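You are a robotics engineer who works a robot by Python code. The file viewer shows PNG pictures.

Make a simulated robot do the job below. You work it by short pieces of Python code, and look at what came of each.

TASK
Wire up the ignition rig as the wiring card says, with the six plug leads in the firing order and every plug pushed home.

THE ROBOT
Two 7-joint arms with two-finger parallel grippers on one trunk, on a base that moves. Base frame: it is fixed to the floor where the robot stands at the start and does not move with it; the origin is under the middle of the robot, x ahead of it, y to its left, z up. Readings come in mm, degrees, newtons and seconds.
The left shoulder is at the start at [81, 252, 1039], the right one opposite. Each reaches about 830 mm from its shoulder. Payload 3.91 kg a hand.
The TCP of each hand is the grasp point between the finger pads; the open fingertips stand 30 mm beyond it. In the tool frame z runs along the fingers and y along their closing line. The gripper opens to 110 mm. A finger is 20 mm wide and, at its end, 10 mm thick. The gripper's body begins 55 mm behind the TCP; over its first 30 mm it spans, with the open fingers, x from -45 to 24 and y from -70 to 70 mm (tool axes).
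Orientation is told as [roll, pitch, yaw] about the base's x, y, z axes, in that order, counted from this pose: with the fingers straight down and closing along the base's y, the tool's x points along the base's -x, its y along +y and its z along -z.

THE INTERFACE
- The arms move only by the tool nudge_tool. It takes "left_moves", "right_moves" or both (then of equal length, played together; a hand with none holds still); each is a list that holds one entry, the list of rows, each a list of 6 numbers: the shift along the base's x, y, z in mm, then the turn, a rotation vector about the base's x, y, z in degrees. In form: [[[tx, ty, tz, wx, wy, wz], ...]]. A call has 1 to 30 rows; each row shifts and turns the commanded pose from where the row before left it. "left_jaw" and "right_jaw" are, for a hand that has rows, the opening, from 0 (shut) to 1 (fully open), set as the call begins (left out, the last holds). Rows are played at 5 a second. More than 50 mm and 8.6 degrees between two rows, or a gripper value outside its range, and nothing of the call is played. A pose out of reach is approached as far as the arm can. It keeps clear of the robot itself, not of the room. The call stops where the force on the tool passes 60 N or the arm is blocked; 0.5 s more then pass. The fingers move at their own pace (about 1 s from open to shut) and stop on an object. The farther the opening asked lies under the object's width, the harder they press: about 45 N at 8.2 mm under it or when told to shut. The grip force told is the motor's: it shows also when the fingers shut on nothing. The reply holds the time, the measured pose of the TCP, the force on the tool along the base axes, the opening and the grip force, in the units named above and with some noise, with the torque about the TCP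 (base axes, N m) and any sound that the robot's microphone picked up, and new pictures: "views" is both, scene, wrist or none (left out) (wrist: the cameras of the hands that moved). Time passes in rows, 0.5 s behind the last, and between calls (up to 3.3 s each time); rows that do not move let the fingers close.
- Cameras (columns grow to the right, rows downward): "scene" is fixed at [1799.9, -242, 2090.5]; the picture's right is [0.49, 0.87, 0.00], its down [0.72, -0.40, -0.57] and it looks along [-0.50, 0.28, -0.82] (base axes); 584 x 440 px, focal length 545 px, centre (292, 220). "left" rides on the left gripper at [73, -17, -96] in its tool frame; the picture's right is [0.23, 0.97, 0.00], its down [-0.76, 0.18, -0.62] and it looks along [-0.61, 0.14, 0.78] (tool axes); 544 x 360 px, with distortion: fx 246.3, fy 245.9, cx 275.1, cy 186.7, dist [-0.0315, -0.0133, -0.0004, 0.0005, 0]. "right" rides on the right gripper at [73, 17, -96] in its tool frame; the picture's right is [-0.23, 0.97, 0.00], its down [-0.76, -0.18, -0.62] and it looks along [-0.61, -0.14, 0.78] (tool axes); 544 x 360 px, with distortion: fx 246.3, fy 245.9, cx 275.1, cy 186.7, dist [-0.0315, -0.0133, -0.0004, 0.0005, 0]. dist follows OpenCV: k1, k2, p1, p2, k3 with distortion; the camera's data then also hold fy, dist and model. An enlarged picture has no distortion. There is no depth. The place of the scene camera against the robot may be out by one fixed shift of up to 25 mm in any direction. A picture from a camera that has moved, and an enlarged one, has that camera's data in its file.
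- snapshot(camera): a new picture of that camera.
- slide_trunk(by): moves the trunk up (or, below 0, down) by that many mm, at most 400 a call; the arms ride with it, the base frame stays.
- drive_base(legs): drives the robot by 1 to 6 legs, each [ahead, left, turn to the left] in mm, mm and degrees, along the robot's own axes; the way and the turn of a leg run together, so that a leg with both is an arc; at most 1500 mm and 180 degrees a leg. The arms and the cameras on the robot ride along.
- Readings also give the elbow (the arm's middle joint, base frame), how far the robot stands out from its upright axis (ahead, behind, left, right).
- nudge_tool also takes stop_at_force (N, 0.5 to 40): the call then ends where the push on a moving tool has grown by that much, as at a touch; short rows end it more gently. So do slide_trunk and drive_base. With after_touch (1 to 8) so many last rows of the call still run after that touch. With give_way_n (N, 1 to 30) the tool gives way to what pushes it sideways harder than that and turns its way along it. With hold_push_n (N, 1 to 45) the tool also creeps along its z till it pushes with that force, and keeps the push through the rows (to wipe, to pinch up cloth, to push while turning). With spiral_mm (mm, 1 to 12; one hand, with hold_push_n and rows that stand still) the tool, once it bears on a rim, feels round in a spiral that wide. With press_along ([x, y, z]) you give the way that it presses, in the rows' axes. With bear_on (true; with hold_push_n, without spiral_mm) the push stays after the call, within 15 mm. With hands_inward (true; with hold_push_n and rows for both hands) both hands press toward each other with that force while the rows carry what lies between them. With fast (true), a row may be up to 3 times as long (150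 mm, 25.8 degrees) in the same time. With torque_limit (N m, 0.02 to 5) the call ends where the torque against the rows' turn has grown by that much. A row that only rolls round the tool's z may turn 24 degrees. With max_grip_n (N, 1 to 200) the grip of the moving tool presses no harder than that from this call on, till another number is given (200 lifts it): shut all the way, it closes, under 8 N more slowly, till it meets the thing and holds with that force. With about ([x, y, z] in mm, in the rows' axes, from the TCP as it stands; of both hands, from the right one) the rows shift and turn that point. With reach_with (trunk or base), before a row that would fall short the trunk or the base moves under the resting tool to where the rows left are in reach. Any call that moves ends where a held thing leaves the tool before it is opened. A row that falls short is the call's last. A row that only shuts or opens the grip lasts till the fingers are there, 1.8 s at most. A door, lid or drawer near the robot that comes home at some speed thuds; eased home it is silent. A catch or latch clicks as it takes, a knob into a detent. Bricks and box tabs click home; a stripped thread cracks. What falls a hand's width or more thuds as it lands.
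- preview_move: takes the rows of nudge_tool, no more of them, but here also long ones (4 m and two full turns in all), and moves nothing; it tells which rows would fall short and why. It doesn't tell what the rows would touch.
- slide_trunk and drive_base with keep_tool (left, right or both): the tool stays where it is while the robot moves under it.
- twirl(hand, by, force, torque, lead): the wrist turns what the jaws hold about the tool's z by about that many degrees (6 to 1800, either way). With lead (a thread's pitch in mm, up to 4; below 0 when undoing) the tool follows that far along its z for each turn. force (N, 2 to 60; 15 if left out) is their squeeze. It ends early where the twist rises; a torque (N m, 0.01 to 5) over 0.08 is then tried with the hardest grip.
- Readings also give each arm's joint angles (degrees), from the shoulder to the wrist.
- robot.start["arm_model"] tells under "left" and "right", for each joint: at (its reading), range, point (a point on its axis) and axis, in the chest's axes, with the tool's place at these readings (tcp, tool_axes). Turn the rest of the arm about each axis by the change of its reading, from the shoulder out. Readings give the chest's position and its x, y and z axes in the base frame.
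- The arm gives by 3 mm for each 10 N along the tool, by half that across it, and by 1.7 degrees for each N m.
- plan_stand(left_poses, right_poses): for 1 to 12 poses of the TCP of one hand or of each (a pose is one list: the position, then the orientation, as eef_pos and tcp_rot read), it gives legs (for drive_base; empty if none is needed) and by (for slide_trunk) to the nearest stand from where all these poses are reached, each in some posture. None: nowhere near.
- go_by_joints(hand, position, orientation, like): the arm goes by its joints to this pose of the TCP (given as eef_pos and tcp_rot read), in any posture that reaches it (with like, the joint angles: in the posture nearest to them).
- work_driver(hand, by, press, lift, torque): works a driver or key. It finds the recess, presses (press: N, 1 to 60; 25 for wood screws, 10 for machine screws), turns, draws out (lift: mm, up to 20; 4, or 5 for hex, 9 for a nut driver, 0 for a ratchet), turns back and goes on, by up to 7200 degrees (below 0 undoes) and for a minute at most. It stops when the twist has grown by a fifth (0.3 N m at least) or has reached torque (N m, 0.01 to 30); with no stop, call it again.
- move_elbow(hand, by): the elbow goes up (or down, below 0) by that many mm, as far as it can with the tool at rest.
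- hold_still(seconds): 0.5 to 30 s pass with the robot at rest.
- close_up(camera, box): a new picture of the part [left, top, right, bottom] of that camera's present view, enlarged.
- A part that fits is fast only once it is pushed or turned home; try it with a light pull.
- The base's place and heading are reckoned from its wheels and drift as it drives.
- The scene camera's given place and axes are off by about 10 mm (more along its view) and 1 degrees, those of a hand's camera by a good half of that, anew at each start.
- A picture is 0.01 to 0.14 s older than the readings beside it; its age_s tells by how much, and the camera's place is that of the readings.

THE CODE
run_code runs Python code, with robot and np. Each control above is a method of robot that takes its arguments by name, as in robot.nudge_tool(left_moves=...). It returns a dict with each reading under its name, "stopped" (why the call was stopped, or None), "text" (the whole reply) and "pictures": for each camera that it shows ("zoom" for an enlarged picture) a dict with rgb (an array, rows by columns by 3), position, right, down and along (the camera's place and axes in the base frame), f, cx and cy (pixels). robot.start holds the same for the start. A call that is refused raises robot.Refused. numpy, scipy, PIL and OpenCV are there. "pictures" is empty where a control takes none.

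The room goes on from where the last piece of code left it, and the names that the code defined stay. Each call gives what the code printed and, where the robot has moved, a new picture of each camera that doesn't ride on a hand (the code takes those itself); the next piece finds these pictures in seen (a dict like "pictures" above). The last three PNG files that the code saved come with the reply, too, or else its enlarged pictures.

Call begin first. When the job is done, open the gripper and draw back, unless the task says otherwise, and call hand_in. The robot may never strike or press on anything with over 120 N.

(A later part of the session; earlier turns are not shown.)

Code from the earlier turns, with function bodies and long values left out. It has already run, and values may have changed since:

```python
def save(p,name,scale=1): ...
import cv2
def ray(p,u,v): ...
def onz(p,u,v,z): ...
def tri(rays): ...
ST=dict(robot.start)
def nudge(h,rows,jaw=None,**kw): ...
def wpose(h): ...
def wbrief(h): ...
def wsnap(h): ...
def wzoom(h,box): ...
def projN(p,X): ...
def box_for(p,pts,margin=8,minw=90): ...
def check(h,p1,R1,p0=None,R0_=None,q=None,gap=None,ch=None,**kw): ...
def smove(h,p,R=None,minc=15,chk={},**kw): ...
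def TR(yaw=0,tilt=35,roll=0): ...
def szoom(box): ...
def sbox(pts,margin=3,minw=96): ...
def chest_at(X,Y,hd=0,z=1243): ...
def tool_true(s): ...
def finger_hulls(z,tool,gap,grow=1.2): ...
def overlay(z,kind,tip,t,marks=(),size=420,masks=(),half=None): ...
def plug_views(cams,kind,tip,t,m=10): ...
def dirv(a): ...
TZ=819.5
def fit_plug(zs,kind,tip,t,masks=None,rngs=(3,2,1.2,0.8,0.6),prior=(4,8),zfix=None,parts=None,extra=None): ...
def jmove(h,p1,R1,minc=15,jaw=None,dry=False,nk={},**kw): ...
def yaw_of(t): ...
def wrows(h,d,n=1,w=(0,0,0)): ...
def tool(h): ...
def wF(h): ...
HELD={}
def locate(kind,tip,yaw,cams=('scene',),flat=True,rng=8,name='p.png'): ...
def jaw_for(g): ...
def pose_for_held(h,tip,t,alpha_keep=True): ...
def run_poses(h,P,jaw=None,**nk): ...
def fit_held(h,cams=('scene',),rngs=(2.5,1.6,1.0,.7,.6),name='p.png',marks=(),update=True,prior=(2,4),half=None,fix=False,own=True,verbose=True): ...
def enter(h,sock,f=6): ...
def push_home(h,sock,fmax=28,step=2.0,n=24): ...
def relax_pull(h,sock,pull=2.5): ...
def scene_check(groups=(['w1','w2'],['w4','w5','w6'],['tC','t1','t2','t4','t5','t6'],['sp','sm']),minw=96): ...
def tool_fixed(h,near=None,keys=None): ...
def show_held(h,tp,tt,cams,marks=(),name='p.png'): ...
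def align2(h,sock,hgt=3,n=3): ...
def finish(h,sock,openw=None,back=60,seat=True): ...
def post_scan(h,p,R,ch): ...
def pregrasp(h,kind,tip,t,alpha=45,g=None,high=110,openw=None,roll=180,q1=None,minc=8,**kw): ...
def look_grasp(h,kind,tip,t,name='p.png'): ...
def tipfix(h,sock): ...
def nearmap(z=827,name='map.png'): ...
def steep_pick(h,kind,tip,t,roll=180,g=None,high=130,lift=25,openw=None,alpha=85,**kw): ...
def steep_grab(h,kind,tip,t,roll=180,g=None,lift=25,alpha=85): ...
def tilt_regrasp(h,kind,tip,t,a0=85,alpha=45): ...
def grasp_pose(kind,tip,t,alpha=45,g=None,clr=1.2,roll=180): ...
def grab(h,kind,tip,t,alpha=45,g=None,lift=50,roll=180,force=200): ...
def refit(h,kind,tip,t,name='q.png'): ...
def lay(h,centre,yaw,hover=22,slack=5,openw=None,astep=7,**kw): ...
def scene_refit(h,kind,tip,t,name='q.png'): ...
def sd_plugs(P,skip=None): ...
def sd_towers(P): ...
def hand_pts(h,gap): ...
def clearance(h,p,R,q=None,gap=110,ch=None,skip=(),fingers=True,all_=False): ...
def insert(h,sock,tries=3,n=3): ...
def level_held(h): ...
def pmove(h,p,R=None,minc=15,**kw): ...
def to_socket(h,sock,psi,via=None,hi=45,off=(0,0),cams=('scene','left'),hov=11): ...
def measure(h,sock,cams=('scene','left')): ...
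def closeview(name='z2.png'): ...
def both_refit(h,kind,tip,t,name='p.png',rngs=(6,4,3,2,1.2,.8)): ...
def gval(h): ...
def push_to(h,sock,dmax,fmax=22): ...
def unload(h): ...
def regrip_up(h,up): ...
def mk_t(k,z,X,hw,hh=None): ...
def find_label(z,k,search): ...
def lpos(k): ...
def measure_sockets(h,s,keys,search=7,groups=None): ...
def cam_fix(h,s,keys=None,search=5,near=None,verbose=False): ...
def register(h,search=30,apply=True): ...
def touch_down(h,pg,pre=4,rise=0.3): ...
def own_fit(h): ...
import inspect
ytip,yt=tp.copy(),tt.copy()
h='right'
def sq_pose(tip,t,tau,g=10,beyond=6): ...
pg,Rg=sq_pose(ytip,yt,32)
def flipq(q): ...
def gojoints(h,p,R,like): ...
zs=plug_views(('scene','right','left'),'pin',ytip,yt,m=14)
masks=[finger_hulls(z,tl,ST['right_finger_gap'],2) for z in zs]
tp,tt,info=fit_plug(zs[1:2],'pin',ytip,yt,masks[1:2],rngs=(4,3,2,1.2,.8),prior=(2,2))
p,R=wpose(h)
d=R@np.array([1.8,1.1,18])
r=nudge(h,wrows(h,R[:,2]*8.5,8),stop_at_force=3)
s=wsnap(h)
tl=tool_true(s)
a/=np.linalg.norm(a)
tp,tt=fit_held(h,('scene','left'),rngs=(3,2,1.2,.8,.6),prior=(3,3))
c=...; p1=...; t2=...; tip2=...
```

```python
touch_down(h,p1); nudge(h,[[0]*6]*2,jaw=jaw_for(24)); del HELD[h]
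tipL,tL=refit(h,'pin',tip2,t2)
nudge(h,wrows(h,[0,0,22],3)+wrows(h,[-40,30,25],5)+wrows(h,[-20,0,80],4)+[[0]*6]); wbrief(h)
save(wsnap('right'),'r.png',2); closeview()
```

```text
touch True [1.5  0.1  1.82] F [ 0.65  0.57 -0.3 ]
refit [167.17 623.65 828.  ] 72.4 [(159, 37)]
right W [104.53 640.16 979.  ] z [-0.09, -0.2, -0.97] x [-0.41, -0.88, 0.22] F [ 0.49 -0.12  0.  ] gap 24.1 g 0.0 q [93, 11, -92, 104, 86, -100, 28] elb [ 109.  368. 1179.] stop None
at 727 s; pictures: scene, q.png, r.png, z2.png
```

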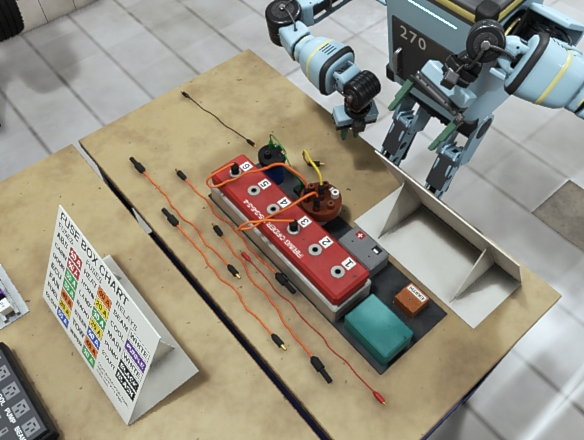

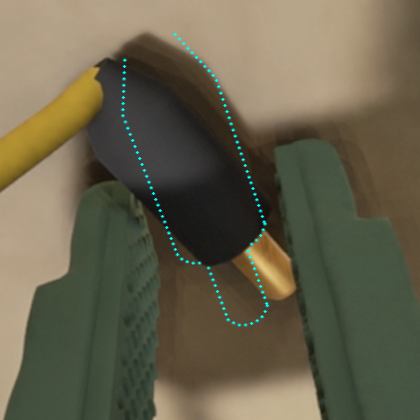

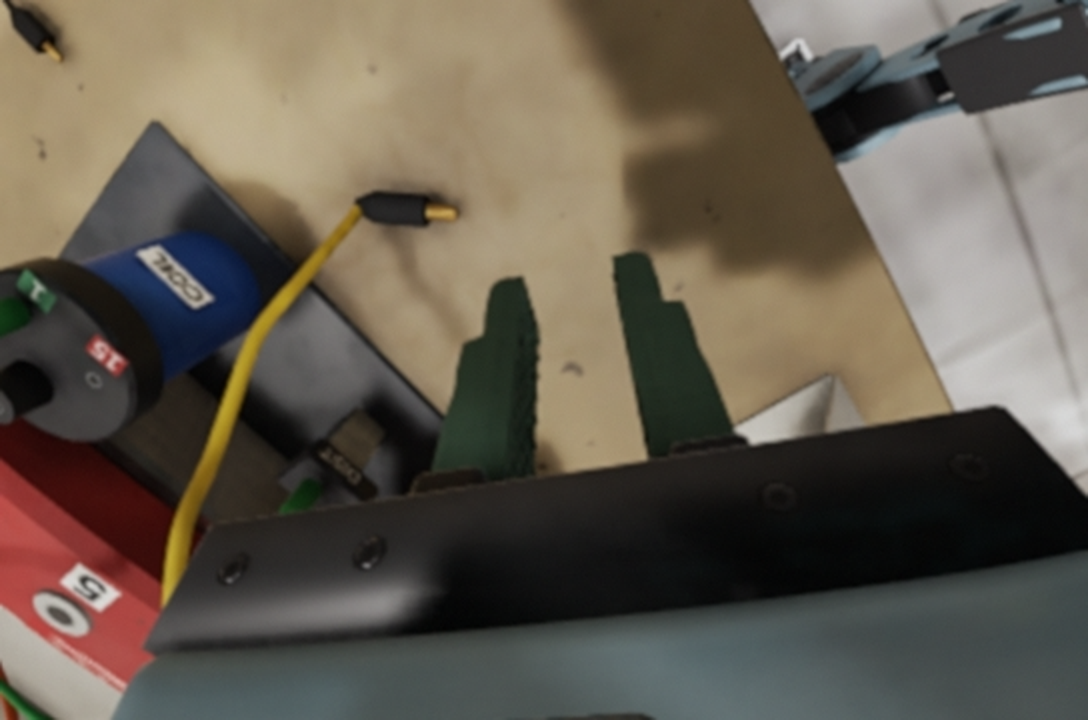

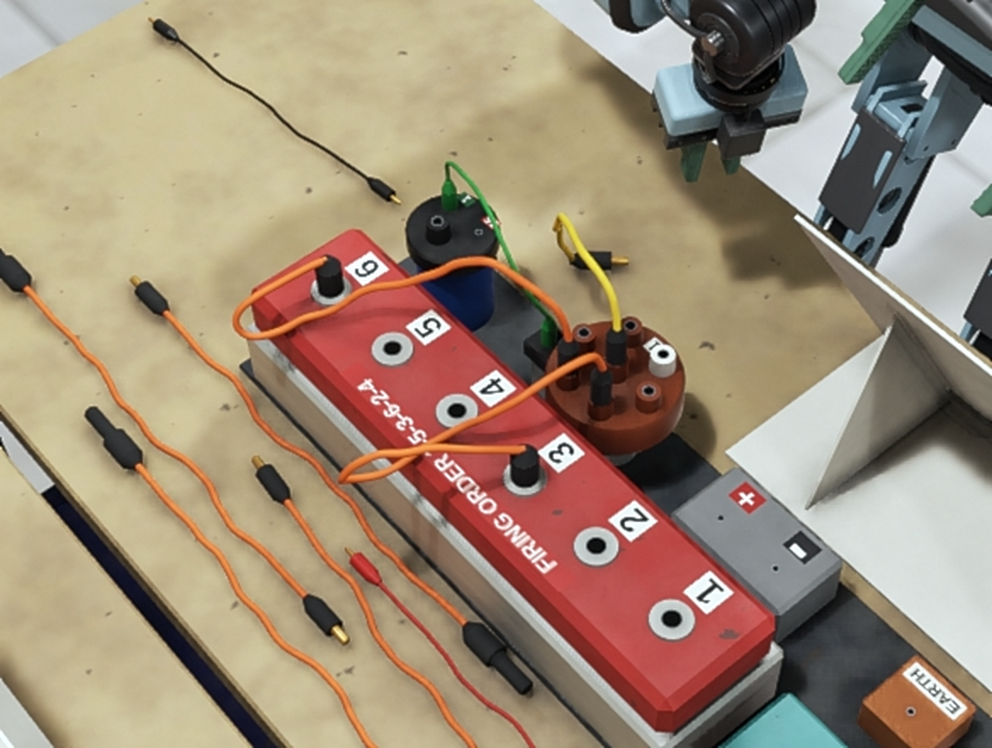

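```python
s=wsnap('right'); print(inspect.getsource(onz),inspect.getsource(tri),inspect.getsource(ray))
print(onz(s,458/2,213/2,826),onz(s,360/2,205/2,828))
a=onz(s,458/2,213/2,826); b=onz(s,360/2,205/2,828)
tipL,tL=locate('pin',a[:2],yaw_of(a-b),cams=('scene','right'))
```

```text
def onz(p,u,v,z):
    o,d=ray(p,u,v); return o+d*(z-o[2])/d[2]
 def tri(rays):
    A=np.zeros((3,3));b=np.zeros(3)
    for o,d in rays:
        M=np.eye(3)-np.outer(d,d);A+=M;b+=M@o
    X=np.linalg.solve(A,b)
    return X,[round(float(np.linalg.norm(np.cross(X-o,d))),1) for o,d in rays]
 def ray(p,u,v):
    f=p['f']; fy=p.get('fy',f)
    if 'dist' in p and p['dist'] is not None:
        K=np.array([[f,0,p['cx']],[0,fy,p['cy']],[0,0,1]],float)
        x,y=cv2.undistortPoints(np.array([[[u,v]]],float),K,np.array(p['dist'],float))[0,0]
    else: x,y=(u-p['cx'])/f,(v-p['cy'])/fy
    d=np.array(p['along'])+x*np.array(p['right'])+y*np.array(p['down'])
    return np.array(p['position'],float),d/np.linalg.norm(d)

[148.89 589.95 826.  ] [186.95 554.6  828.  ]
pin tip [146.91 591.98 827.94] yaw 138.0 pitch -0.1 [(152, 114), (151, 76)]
at 727 s; pictures: p.png
```

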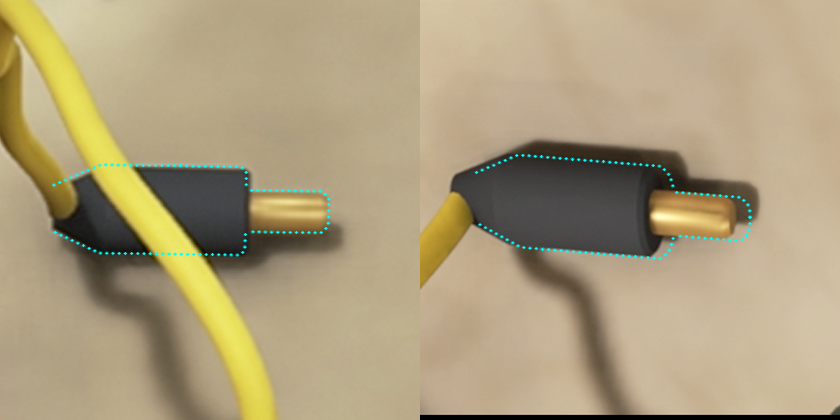

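```python
def cmask(rgb,col):
    hsv=cv2.cvtColor(np.array(rgb).astype(np.uint8),cv2.COLOR_RGB2HSV).astype(int); H,S_,V=hsv[...,0],hsv[...,1],hsv[...,2]
    if col=='yellow': return (H>=20)&(H<=33)&(S_>160)&(V>90)
    if col=='green': return (H>=50)&(H<=80)&(S_>150)&(V>70)
    if col=='orange': return (H>=6)&(H<=16)&(S_>150)&(V>150)
    if col=='red': return ((H>=172)|(H<=4))&(S_>150)&(V>110)
def carve(col,box,cams,res=3):
    g=np.stack(np.meshgrid(*[np.arange(a,b,res) for a,b in box],indexing='ij'),-1).reshape(-1,3).astype(float)
    C=np.array([[x,y,z] for x in box[0] for y in box[1] for z in box[2]],float); ok=np.ones(len(g),bool)
    for c in cams:
        z=szoom(sbox(C)) if c=='scene' else wzoom(c,box_for(wsnap(c),C,2))
        m=cv2.dilate(cmask(z['rgb'],col).astype(np.uint8),np.ones((5,5),np.uint8)); uv=np.round(projN(z,g)).astype(int)
        ins=(uv[:,0]>=0)&(uv[:,1]>=0)&(uv[:,0]<m.shape[1])&(uv[:,1]<m.shape[0]); o=np.zeros(len(g),bool); o[ins]=m[uv[ins,1],uv[ins,0]]>0; ok&=o
    return g[ok]
def showpts(P,ax,step=15):
    for a in np.arange(P[:,ax].min(),P[:,ax].max()+1,step):
        s=P[(P[:,ax]>=a)&(P[:,ax]<a+step)]
        if len(s): print(len(s),s.mean(0).round(),s.std(0).round())
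P=carve('yellow',((160,310),(520,740),(825,1050)),('scene','right','left')); showpts(P,2)
P=carve('green',((250,350),(490,670),(900,1050)),('scene','left')); showpts(P,1)
```

```text
22 [189. 558. 836.] [2. 3. 4.]
41 [194. 562. 849.] [3. 3. 4.]
39 [202. 565. 864.] [3. 3. 4.]
38 [209. 569. 879.] [3. 3. 4.]
30 [214. 572. 894.] [2. 3. 4.]
41 [218. 575. 909.] [3. 3. 4.]
52 [224. 582. 924.] [4. 3. 4.]
70 [245. 595. 940.] [25.  7.  4.]
50 [256. 605. 952.] [26.  8.  4.]
11 [248. 608. 971.] [3. 2. 4.]
47 [255. 617. 984.] [5. 4. 4.]
6 [257. 622. 994.] [3. 1. 1.]
63 [284. 508. 951.] [3. 3. 6.]
83 [285. 519. 966.] [ 4.  4. 14.]
96 [290. 536. 988.] [12.  4. 12.]
64 [ 306.  549. 1001.] [8. 4. 9.]
21 [ 304.  564. 1016.] [4. 4. 6.]
24 [ 307.  580. 1020.] [3. 4. 4.]
21 [ 311.  595. 1023.] [2. 4. 3.]
23 [ 316.  610. 1024.] [2. 4. 3.]
17 [ 322.  625. 1022.] [2. 4. 3.]
27 [320. 642. 995.] [13.  4. 40.]
63 [317. 657. 975.] [ 9.  4. 25.]
7 [315. 664. 970.] [3. 0. 7.]
at 727 s; pictures: 1972_zoom.png, 1973_zoom.png, 1975_zoom.png
```

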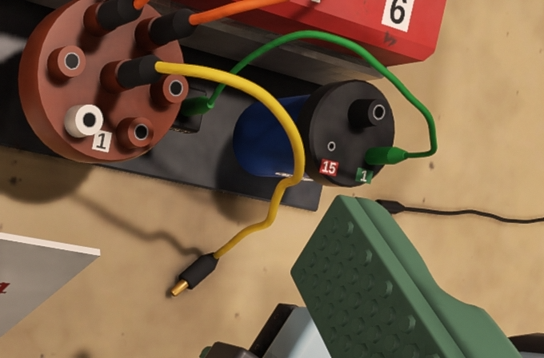

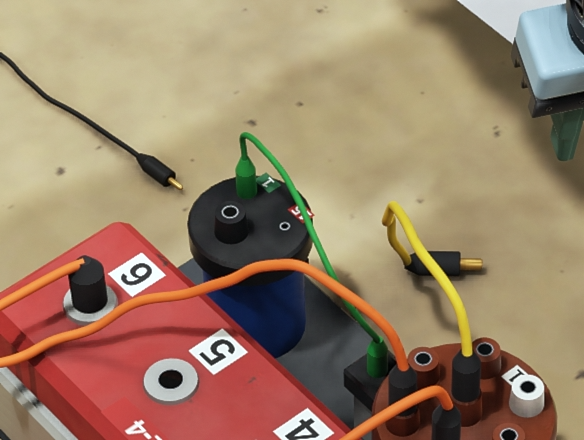

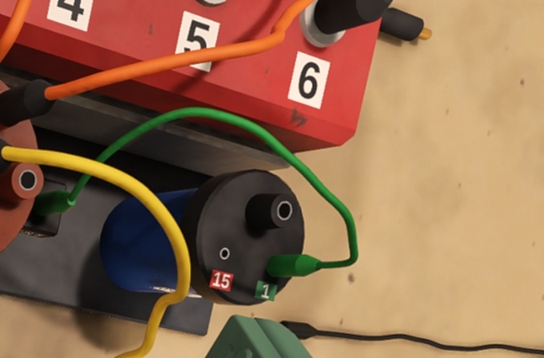

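```python
def push_pose(rear,yaw,rad=49,gap=0,tau=18,hy=None,z=1.5):
    t=dirv(yaw); n=dirv(yaw-90); R=TR(yaw-90 if hy is None else hy,tau,180)
    c=np.r_[rear[:2],0]+t*rad-n*(4+gap)       # leading corner of the fingertips
    lead=R@np.array([-10,0,30.]); p=c-lead; low=min((R@np.array([x,0,30.]))[2] for x in(-10,10)); p[2]=TZ+z-low
    return p,R
rear=tipL-54*tL; print(rear)
for yw in (138,110,85,60,35):
    p1,R1=push_pose(rear,yw,rad=52); print(yw,p1,clearance(h,p1,R1,gap=0,skip=('table',)),post_scan(h,p1,R1,chest_at(-238,654)))
p1,R1=push_pose(rear,138,rad=52,gap=10)
print(jmove(h,p1+[-10,0,90],R1,dry=True,gap=0))
```

```text
[187.04 555.85 828.  ]
138 [133.15 573.72 852.62] (67.9, 'coil', [-24.0, -70.0, -55.0]) (71, 28, 164, [88, 32, -113, 116, 50, -57, 49])
110 [147.85 596.93 852.62] (79.8, 'coil', [-24.0, -70.0, -55.0]) (80, 32, 157, [66, 27, -86, 112, 38, -81, 65])
85 [168.88 609.64 852.62] (67.2, 'cap', [-24.0, 70.0, -55.0]) (95, 38, 145, [84, 19, -106, 105, 48, -77, 101])
60 [193.31 612.28 852.62] (28.8, 'cap', [-24.0, 70.0, -55.0]) (88, 35, 129, [89, 12, -110, 95, -123, 79, -57])
35 [216.57 604.34 852.62] (9.7, 'cap', [24.0, 70.0, -85.0]) (80, 32, 112, [89, 9, -108, 85, -115, 82, -41])
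{'ok': True, 'clear': (91.5, 'table', [10.0, -0.0, 30.0]), 'other': 166, 'margin': 16, 'jump': 8, 'q1': [84, 39, -92, 128, 57, -74, 43], 'n': 5}
{'ok': True, 'clear': (91.5, 'table', [10.0, -0.0, 30.0]), 'other': 166, 'margin': 16, 'jump': 8, 'q1': [84, 39, -92, 128, 57, -74, 43], 'n': 5}
at 727 s; pictures: none, as the robot has not moved
```

```python
jmove(h,p1+[-10,0,90],R1,jaw=0.0,gap=10)
smove(h,p1+[0,0,12],R1,minc=8,step=25); robot.hold_still(seconds=.5)
r=nudge(h,wrows(h,[0,0,-16],16),stop_at_force=3); print(r['stopped'],wpose(h)[0]-p1); nudge(h,wrows(h,[0,0,2.0]))
dz=wpose(h)[0][2]-p1[2]; print(dz)
P=[push_pose(rear,138,rad=50,gap=2)]+[push_pose(rear,yw,rad=50,hy=max(yw-90,-15)) for yw in np.arange(134,89,-4)]
run_poses(h,[(p+[0,0,1.0],R) for p,R in P],stop_at_force=4)
save(wsnap('right'),'r.png',2); closeview()
```

```text
right W [115.82 565.64 941.8 ] z [0.21, 0.23, -0.95] x [-0.64, -0.7, -0.31] F [ 0.25 -0.26 -0.4 ] gap 0.1 g 33.4 q [84, 39, -92, 128, 57, -74, 43] elb [  44.  219. 1143.] stop None
right W [128.76 567.3  866.7 ] z [0.2, 0.23, -0.95] x [-0.64, -0.71, -0.31] F [-0.9   0.11  0.  ] gap 0.1 g 33.8 q [76, 37, -96, 118, 49, -68, 40] elb [  32.  227. 1105.] stop None
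stopped in row 16 (right hand): the force on the tool changed by as much as was asked; the commanded pose now lies on the row's line, as far along as the tool got [-0.78  1.02 -0.72]
0.978134567395955
right W [163.63 605.99 853.2 ] z [0.3, 0.0, -0.95] x [-0.95, 0.0, -0.3] F [ 0.06 -0.63 -0.5 ] gap 0.1 g 33.6 q [68, 23, -86, 106, 39, -87, 84] elb [  47.  305. 1052.] stop None
at 738 s; pictures: scene, r.png, z2.png
```

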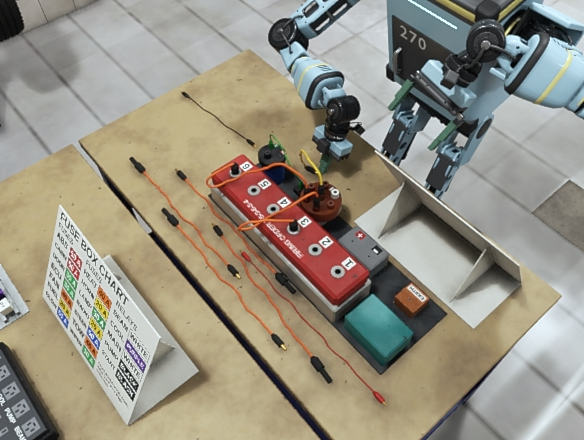

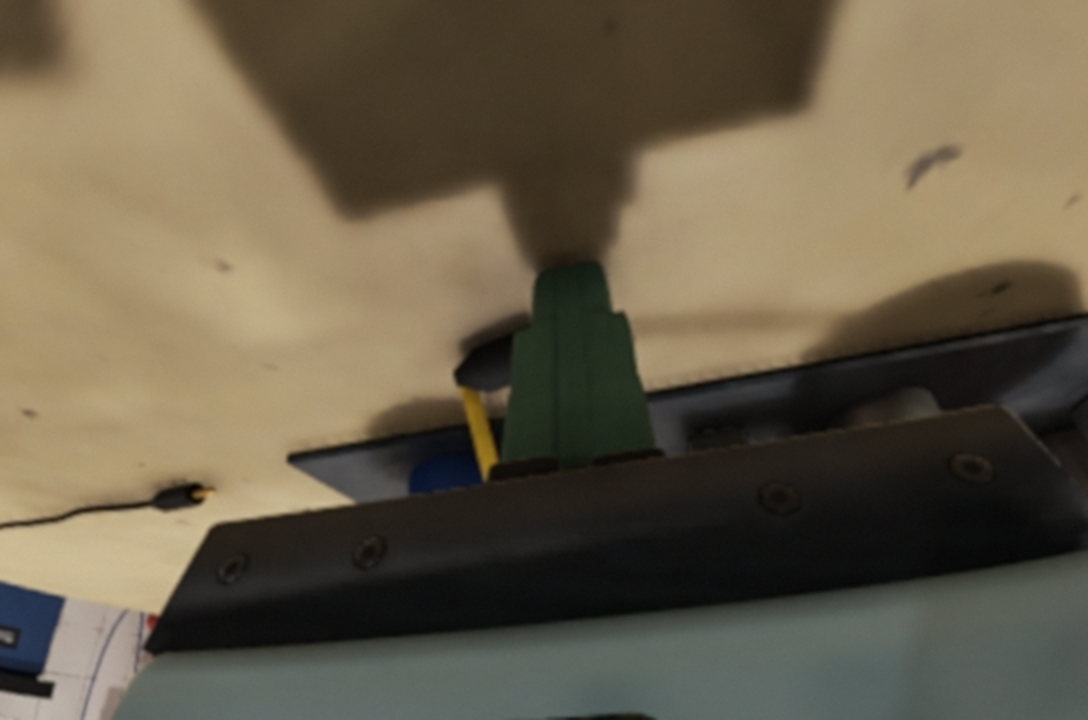

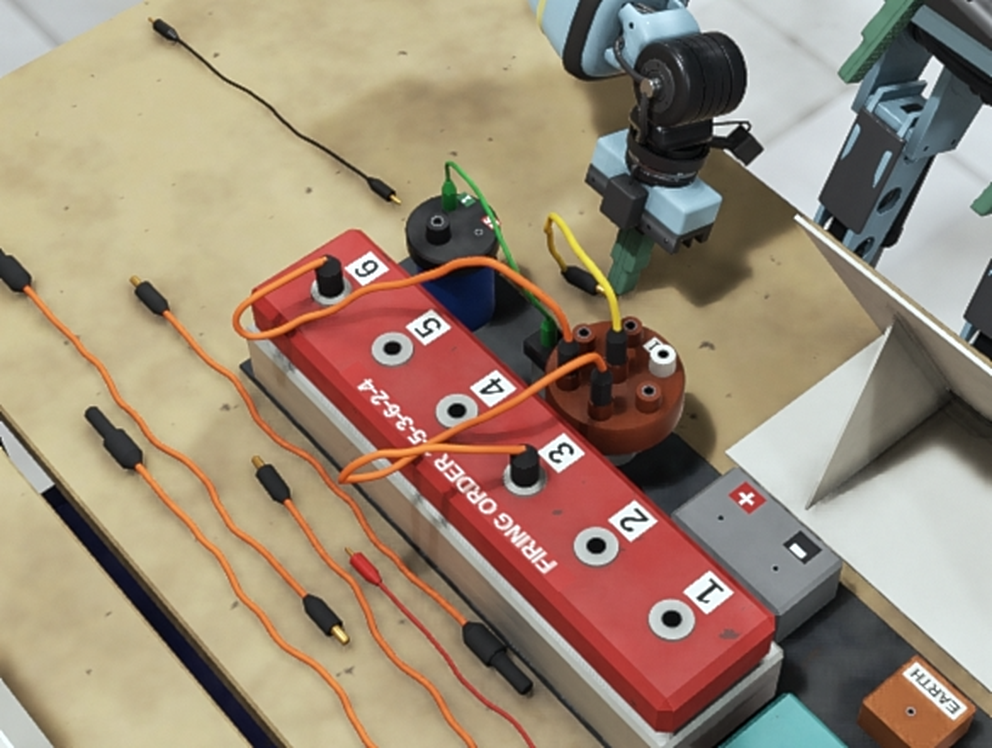

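```python
tipL,tL=locate('pin',[190,602],100,cams=('scene',),rng=12); rear=tipL-54*tL; print(rear)
```

```text
pin tip [184.73 613.42 828.01] yaw 105.1 pitch 0.0 [(141, 100)]
[198.84 561.3  827.99]
at 738 s; pictures: p.png
```

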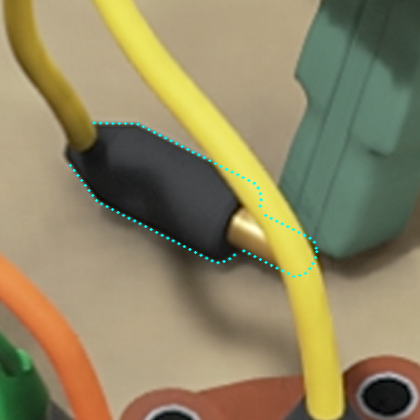

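```python
nudge(h,wrows(h,[-15,0,0],2)+wrows(h,[-25,10,70],4)+[[0]*6]); wbrief(h)
tipL,tL=locate('pin',tipL[:2],105,cams=('scene','right'),rng=8); print(tipL-54*tL)
P=carve('yellow',((160,310),(520,740),(825,1050)),('scene','left')); showpts(P,2,25)
pg,Rg=grasp_pose('pin',tipL,tL,110,g=17); print(clearance(h,pg,Rg,gap=30,all_=True))
print(jmove(h,pg-70*Rg[:,2]+[-30,0,0],Rg,dry=True,gap=30))
```

```text
right W [124.65 614.52 922.9 ] z [0.31, -0.0, -0.95] x [-0.95, 0.0, -0.31] F [ 0.39 -0.09 -0.1 ] gap 0.1 g 33.4 q [71, 22, -83, 119, 43, -99, 90] elb [  56.  309. 1069.] stop None
pin tip [183.78 613.11 827.97] yaw 105.7 pitch -0.0 [(142, 100), (135, 23)]
[198.37 561.11 827.98]
41 [206. 564. 843.] [6. 9. 6.]
98 [210. 572. 863.] [5. 7. 7.]
149 [214. 583. 886.] [7. 9. 7.]
148 [223. 587. 912.] [6. 9. 8.]
168 [238. 591. 938.] [15.  7.  7.]
127 [261. 612. 958.] [28. 15.  6.]
291 [279. 657. 993.] [13. 44.  6.]
489 [ 284.  676. 1012.] [ 8. 30.  7.]
36 [ 288.  689. 1027.] [ 3. 14.  1.]
[(1.2, 'table', [-10.0, -15.0, 30.0]), (29.9, 'cap', [-24.0, -70.0, -100.0]), (32.8, 'distb', [0.0, -70.0, -55.0])]
{'ok': True, 'clear': (57.4, 'towers', [-24.0, -70.0, -55.0]), 'other': 174, 'margin': 15, 'jump': 8, 'q1': [95, 9, -105, 97, 74, -94, -14], 'n': 15}
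{'ok': True, 'clear': (57.4, 'towers', [-24.0, -70.0, -55.0]), 'other': 174, 'margin': 15, 'jump': 8, 'q1': [95, 9, -105, 97, 74, -94, -14], 'n': 15}
at 740 s; pictures: scene, p.png
```

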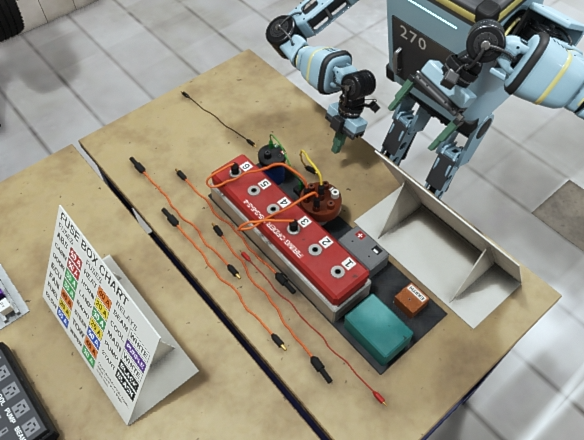

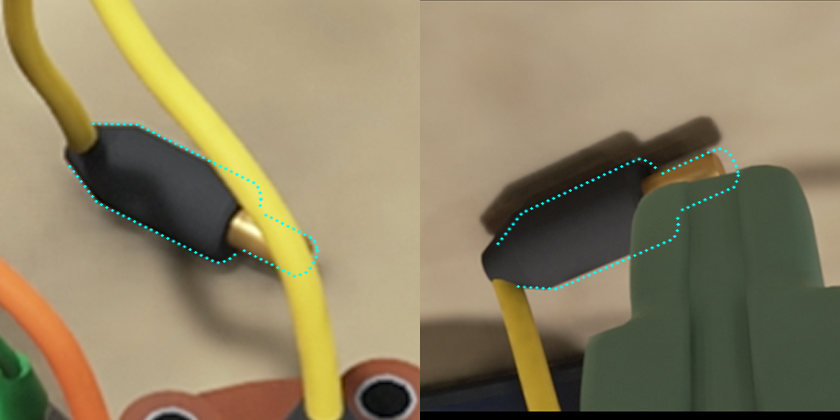

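```python
jmove(h,pg-60*Rg[:,2]+[-50,10,0],Rg,jaw=jaw_for(30),gap=30)
smove(h,pg-24*Rg[:,2]+[-20,4,0],Rg,minc=8,step=20)
smove(h,pg-22*Rg[:,2],Rg,minc=8,step=10); robot.hold_still(seconds=.5)
tipL,tL=both_refit(h,'pin',tipL,tL); closeview()
```

```text
right W [132.51 622.52 906.9 ] z [0.09, -0.33, -0.94] x [0.26, -0.9, 0.35] F [0.04 0.61 0.3 ] gap 29.8 g 0.2 q [90, 8, -102, 99, 70, -99, -12] elb [ 105.  384. 1154.] stop None
right W [170.33 603.88 875.6 ] z [0.09, -0.33, -0.94] x [0.25, -0.9, 0.34] F [ 0.4  -1.33 -0.3 ] gap 29.8 g 0.0 q [88, 10, -103, 92, 67, -94, -19] elb [ 103.  374. 1142.] stop None
right W [188.08 596.38 873.4 ] z [0.09, -0.33, -0.94] x [0.25, -0.91, 0.34] F [-0.36 -0.22 -0.4 ] gap 29.8 g 0.1 q [88, 10, -103, 89, 67, -93, -22] elb [ 100.  374. 1145.] stop None
refit [185.51 611.04 828.03] yaw 102.6 moved [ 1.73 -2.07  0.06] [(48, 22), (159, 76)] body centre in tool [ 0.63 -0.83 48.8 ]
at 745 s; pictures: scene, p.png, z2.png
```

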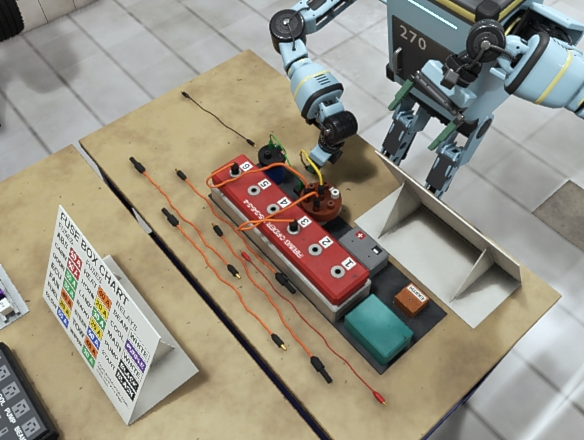

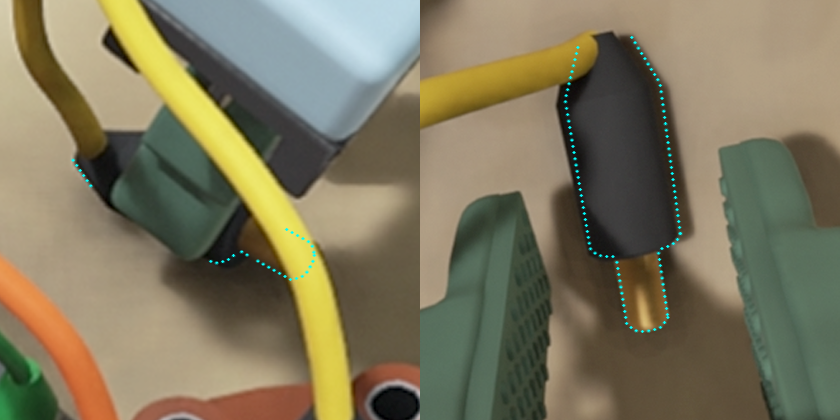

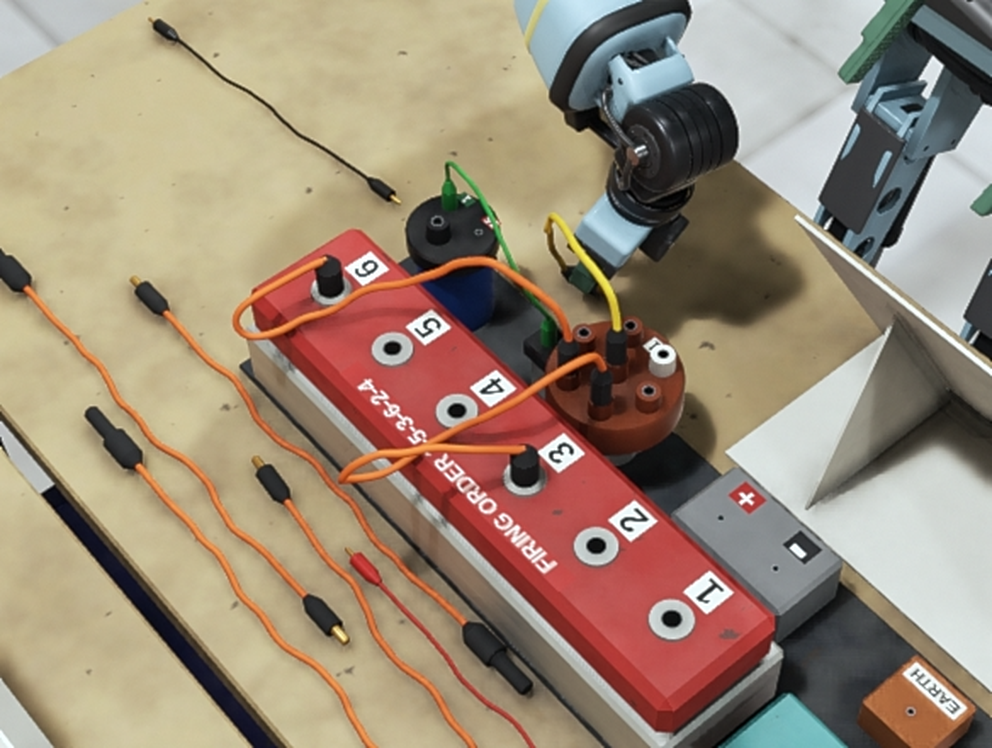

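```python
p,R=wpose(h); tgt=p+R@np.array([1.8,-0.8,23.0]); print(touch_down(h,tgt))
nudge(h,[[0]*6]*2,jaw=0.0,max_grip_n=200); p,R=wpose(h); a=R.T@tL; a[1]=0; a/=np.linalg.norm(a)
HELD[h]=dict(kind='pin',tip=np.array([-1.2,0,24.2])+30*a,t=a); print(ST['right_finger_gap'],HELD[h])
nudge(h,wrows(h,[0,0,12],3)+[[0]*6])
t2=dirv(80); tip2=np.r_[np.array([165,615])+30*t2[:2],TZ+8.5]
p1,R1=pose_for_held(h,tip2,t2); smove(h,p1+[0,0,10],R1,minc=6,step=15,astep=5,stop_at_force=5)
tp,tt=fit_held(h,('left',),rngs=(3,2,1.2,.8,.6),prior=(2,2),update=False); closeview()
print(clearance(h,*grasp_pose('pin',tip2,t2,45,g=11),gap=22,all_=True), check(h,*grasp_pose('pin',tip2,t2,45,g=11,clr=3),skip=('table',)))
```

```text
touch True [-0.82 -0.2  -1.49] F [ 0.08 -0.53  1.2 ]
True
15.2 {'kind': 'pin', 'tip': array([-29.41,   0.  ,  13.99]), 't': array([-0.94,  0.  , -0.34])}
right W [164.59 623.03 862.9 ] z [-0.05, -0.34, -0.94] x [-0.16, -0.93, 0.34] F [-0.27  0.58 -0.4 ] gap 15.2 g 45.0 q [83, 6, -98, 82, 70, -98, -1] elb [  94.  399. 1114.] stop None
held right tip [-27.67  -0.19  13.88] t [-94.52   0.89 -32.63] d [ 1.74 -0.19 -0.11] | tilt [ 9.11 56.56] [(43, 11), (76, 47)]
[(1.2, 'table', [10.0, -11.0, 30.0]), (34.6, 'coil', [-24.0, -70.0, -85.0]), (57.6, 'plugs', [-24.0, -70.0, -115.0])] {'ok': np.True_, 'clear': (34.6, 'coil', [-24.0, -70.0, -85.0]), 'margin': 22.4, 'jump': 7, 'q': array([  81.,   40., -108.,  104.,   78.,  -21.,  -18.])}
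at 753 s; pictures: scene, p.png, z2.png
```

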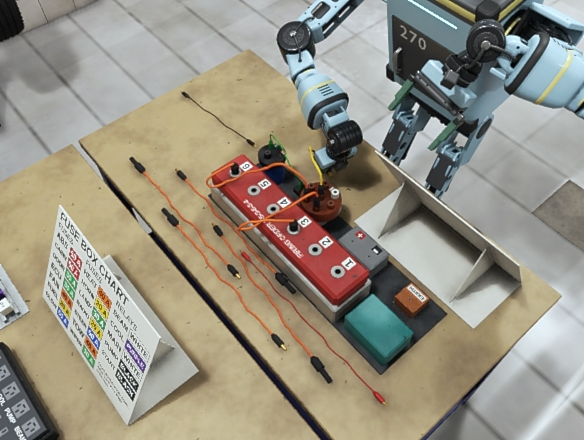

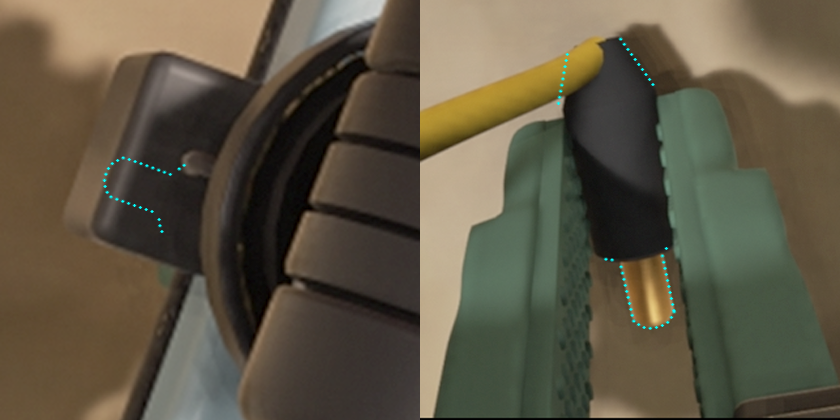

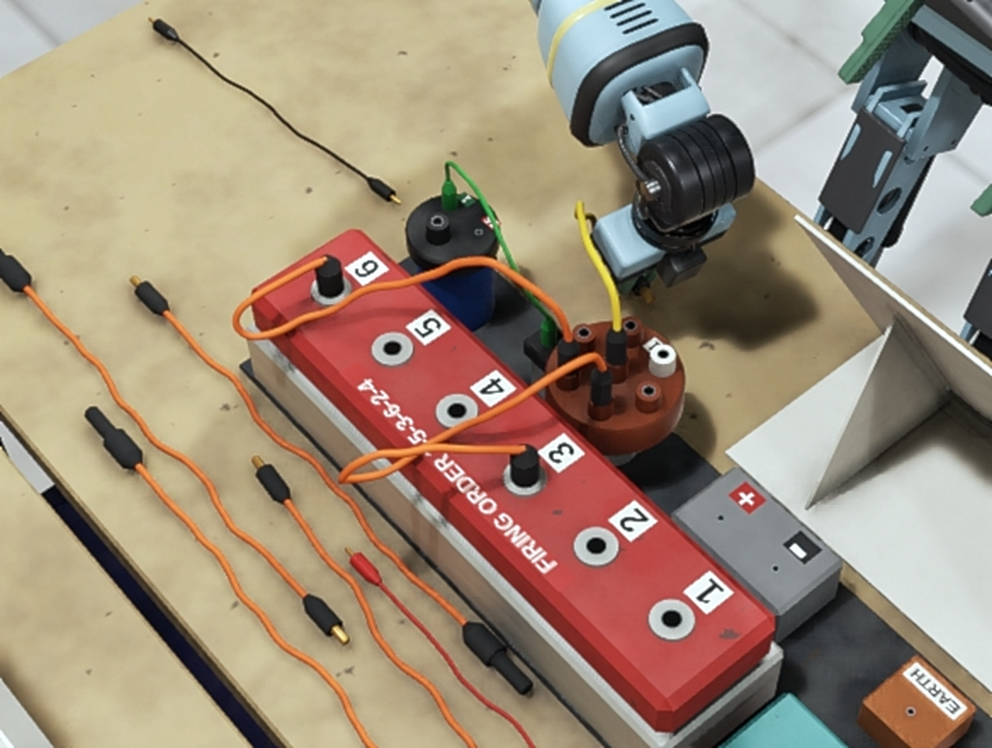

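```python
print(touch_down(h,p1))
nudge(h,[[0]*6]*3,jaw=0.0,max_grip_n=6); print(ST['right_finger_gap'],ST['right_grasp_force'])
piv=np.array([0,0,24.0]); p,R=wpose(h); c0=p+R@piv; yw0=yaw_of(R@HELD[h]['t']); al0=110
def piv_pose(al):
    R=TR(yw0,90-al,180); dep=max(-(R@(np.array([x,0,30.])-piv))[2] for x in(-10,10)); return R,dep
R_,dep0=piv_pose(110); ztab=c0[2]-dep0-0.3; print(dep0,ztab)
def pivot(als):
    P=[]
    for al in als:
        R,dep=piv_pose(al); c=np.r_[c0[:2],ztab+max(8.2,dep+0.6)]; P.append((c-R@piv,R))
    return run_poses(h,P,stop_at_force=8)
pivot(np.arange(105,74,-5)); print(ST['right_finger_gap'],ST['right_grasp_force'])
a=wpose(h)[1].T@dirv(yw0); HELD[h]['t']=a; HELD[h]['tip']=np.array([0.7,0,23.7])+30*a
tp,tt=fit_held(h,('scene',),rngs=(3,2,1.2,.8,.6),prior=(2,6),update=False); closeview()
```

```text
touch True [ 1.95 -1.16  3.04] F [-0.44  0.31 -0.1 ]
False
15.7 8.1
9.058357157972136 822.2890542927664
right W [164.55 610.7  857.6 ] z [0.01, 0.07, -1.0] x [-0.17, -0.98, -0.07] F [-0.59  0.96  0.2 ] gap 16.1 g 3.4 q [78, 22, -91, 98, 65, -79, -3] elb [  69.  308. 1101.] stop stopped in row 7 (right hand): the force on the tool changed by as much as was asked; the commanded pose now lies on the row's line, as far along as the tool got
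Traceback (most recent call last):
  File "code136", line 12, in <module>
    pivot(np.arange(105,74,-5)); print(ST['right_finger_gap'],ST['right_grasp_force'])
    ~~~~~^^^^^^^^^^^^^^^^^^^^^^
  File "code136", line 11, in pivot
    return run_poses(h,P,stop_at_force=8)
  File "code62", line 7, in run_poses
    if r['stopped']: wbrief(h); raise RuntimeError(r['stopped'])
                                ^^^^^^^^^^^^^^^^^^^^^^^^^^^^^^^^
RuntimeError: stopped in row 7 (right hand): the force on the tool changed by as much as was asked; the commanded pose now lies on the row's line, as far along as the tool got
at 758 s; pictures: scene
```

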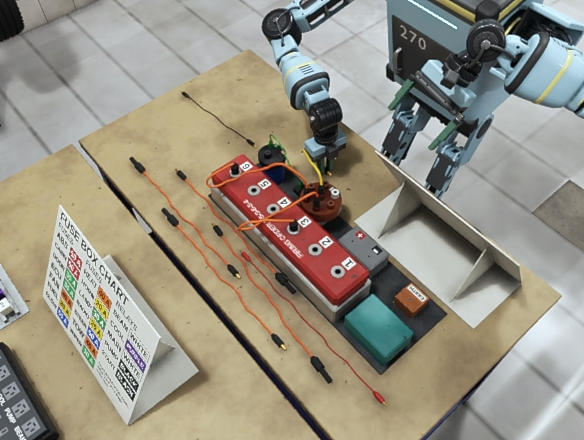

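```python
a=wpose(h)[1].T@dirv(yw0); HELD[h]['t']=a; HELD[h]['tip']=np.array([0.7,0,23.7])+30*a
tp,tt=fit_held(h,('scene',),rngs=(4,3,2,1.2,.8,.6),prior=(3,10),update=False); print(tp,np.degrees(np.arcsin(tt[2]))); closeview(); save(wsnap(h),'r.png',2)
p,R=wpose(h); print(p+R@np.array([10,0,30]), tool_true(wsnap(h))[0])
```

```text
held right tip [-31.28   0.64  19.62] t [-97.77  -0.61 -20.98] d [-2.05  0.82 -6.12] | tilt [ 9.8  54.16] [(40, 40), (75, 14)]
[169.5  641.79 839.  ] 16.11912060600121
[163.31 602.86 826.99] [164.45 609.61 856.39]
at 758 s; pictures: p.png, z2.png, r.png
```

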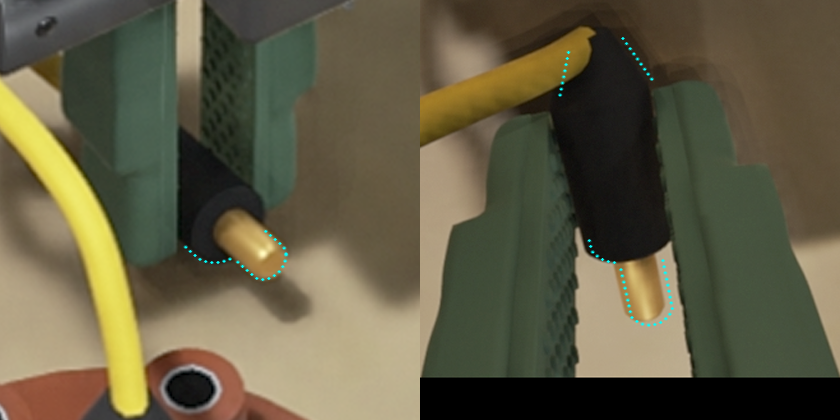

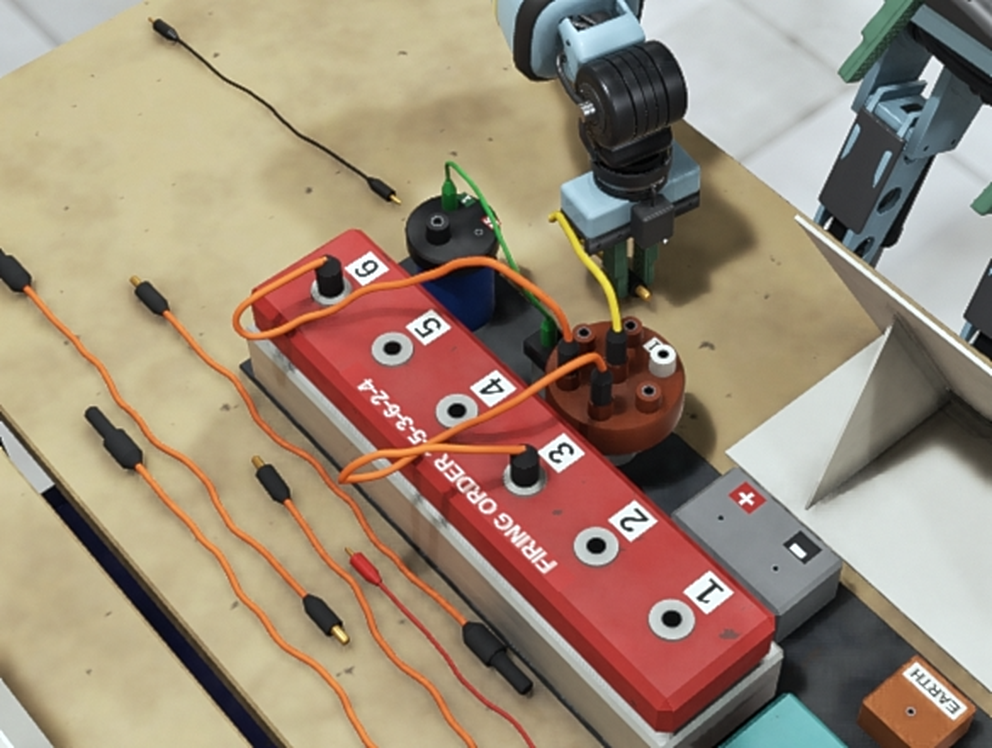

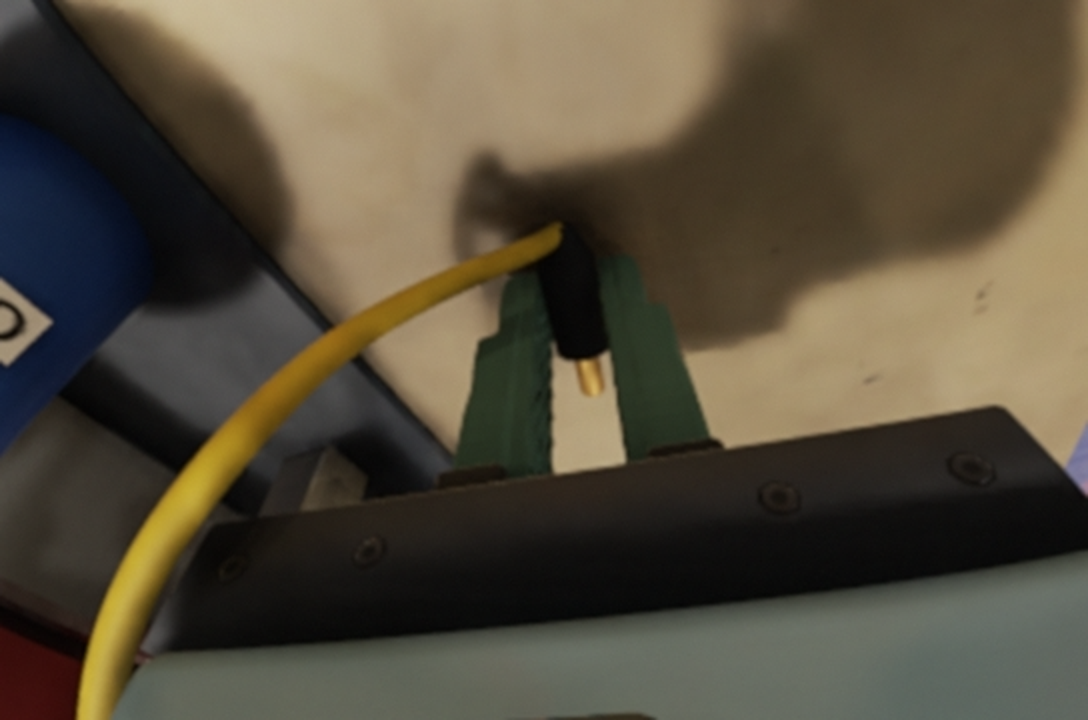

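```python
nudge(h,[[0]*6]*2,jaw=0.0,max_grip_n=4)
for i in range(4):
    nudge(h,wrows(h,[0,0,-1.2],2)+[[0]*6]*2); p,R=wpose(h); print((p+R@np.array([10,0,30]))[2].round(1),wF(h),ST['right_finger_gap'],ST['right_grasp_force'])
    if wF(h)[2]>8: break
a=wpose(h)[1].T@dirv(yw0); HELD[h]['t']=a; HELD[h]['tip']=np.array([-1.5,0,25])+30*a
tp,tt=fit_held(h,('scene',),rngs=(4,3,2,1.2,.8,.6),prior=(3,10),update=False); print(tp,np.degrees(np.arcsin(tt[2])))
```

```text
825.5 [0.08 1.21 2.9 ] 16.1 4.0
825.2 [0.56 0.18 4.  ] 16.2 3.8
824.4 [-1.46  0.76  4.9 ] 16.2 4.9
822.9 [0.81 1.25 4.4 ] 16.2 4.4
held right tip [-31.22  -0.28  21.99] t [-99.47  -0.02 -10.3 ] d [ 0.2  -0.15 -5.26] | tilt [ 9.64 55.59] [(40, 39), (68, 29)]
[170.32 643.8  834.42] 10.048090792661087
at 762 s; pictures: scene, p.png
```

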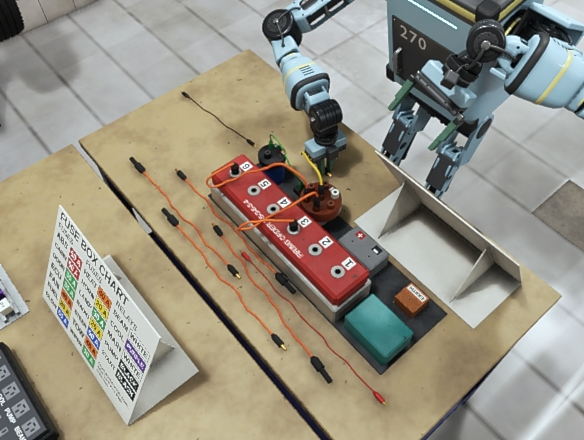

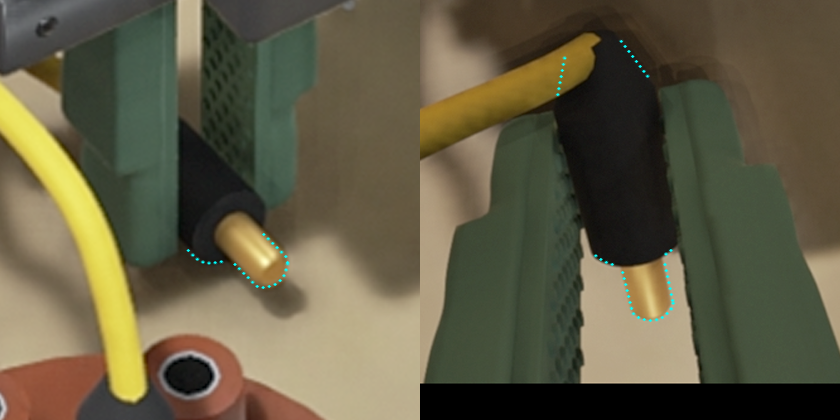

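```python
ztab=820.2; piv=np.array([0,0,24.5]); p,R=wpose(h); c0=p+R@piv
def pivot(als,f=12):
    P=[]
    for al in als:
        R,dep=piv_pose(al); c=np.r_[c0[:2],ztab+max(8.0,dep+0.6)]; P.append((c-R@piv,R))
    return run_poses(h,P,stop_at_force=f)
pivot(np.arange(83,61,-3)); print(ST['right_finger_gap'],ST['right_grasp_force'])
a=wpose(h)[1].T@(dirv(yw0)+[0,0,.12]); a/=np.linalg.norm(a); HELD[h]['t']=a; HELD[h]['tip']=np.array([-1.5,0,25])+30*a
tp,tt=fit_held(h,('scene',),rngs=(4,3,2,1.2,.8,.6),prior=(3,10),update=False); print(tp,np.degrees(np.arcsin(tt[2]))); closeview(); save(wsnap(h),'r.png',2)
```

```text
right W [163.27 600.11 852.1 ] z [0.08, 0.46, -0.89] x [-0.16, -0.87, -0.46] F [ 0.12 -2.08  2.8 ] gap 16.2 g 4.4 q [68, 35, -85, 105, 64, -56, -11] elb [  25.  236. 1075.] stop None
16.2 4.4
held right tip [-28.33  -0.56  35.94] t [-95.31   0.25  30.26] d [ 1.2  -0.72  0.26] | tilt [10.01 55.54] [(52, 28), (54, 17)]
[170.97 640.28 834.31] 9.927949006796775
at 764 s; pictures: scene, p.png, z2.png, r.png
```

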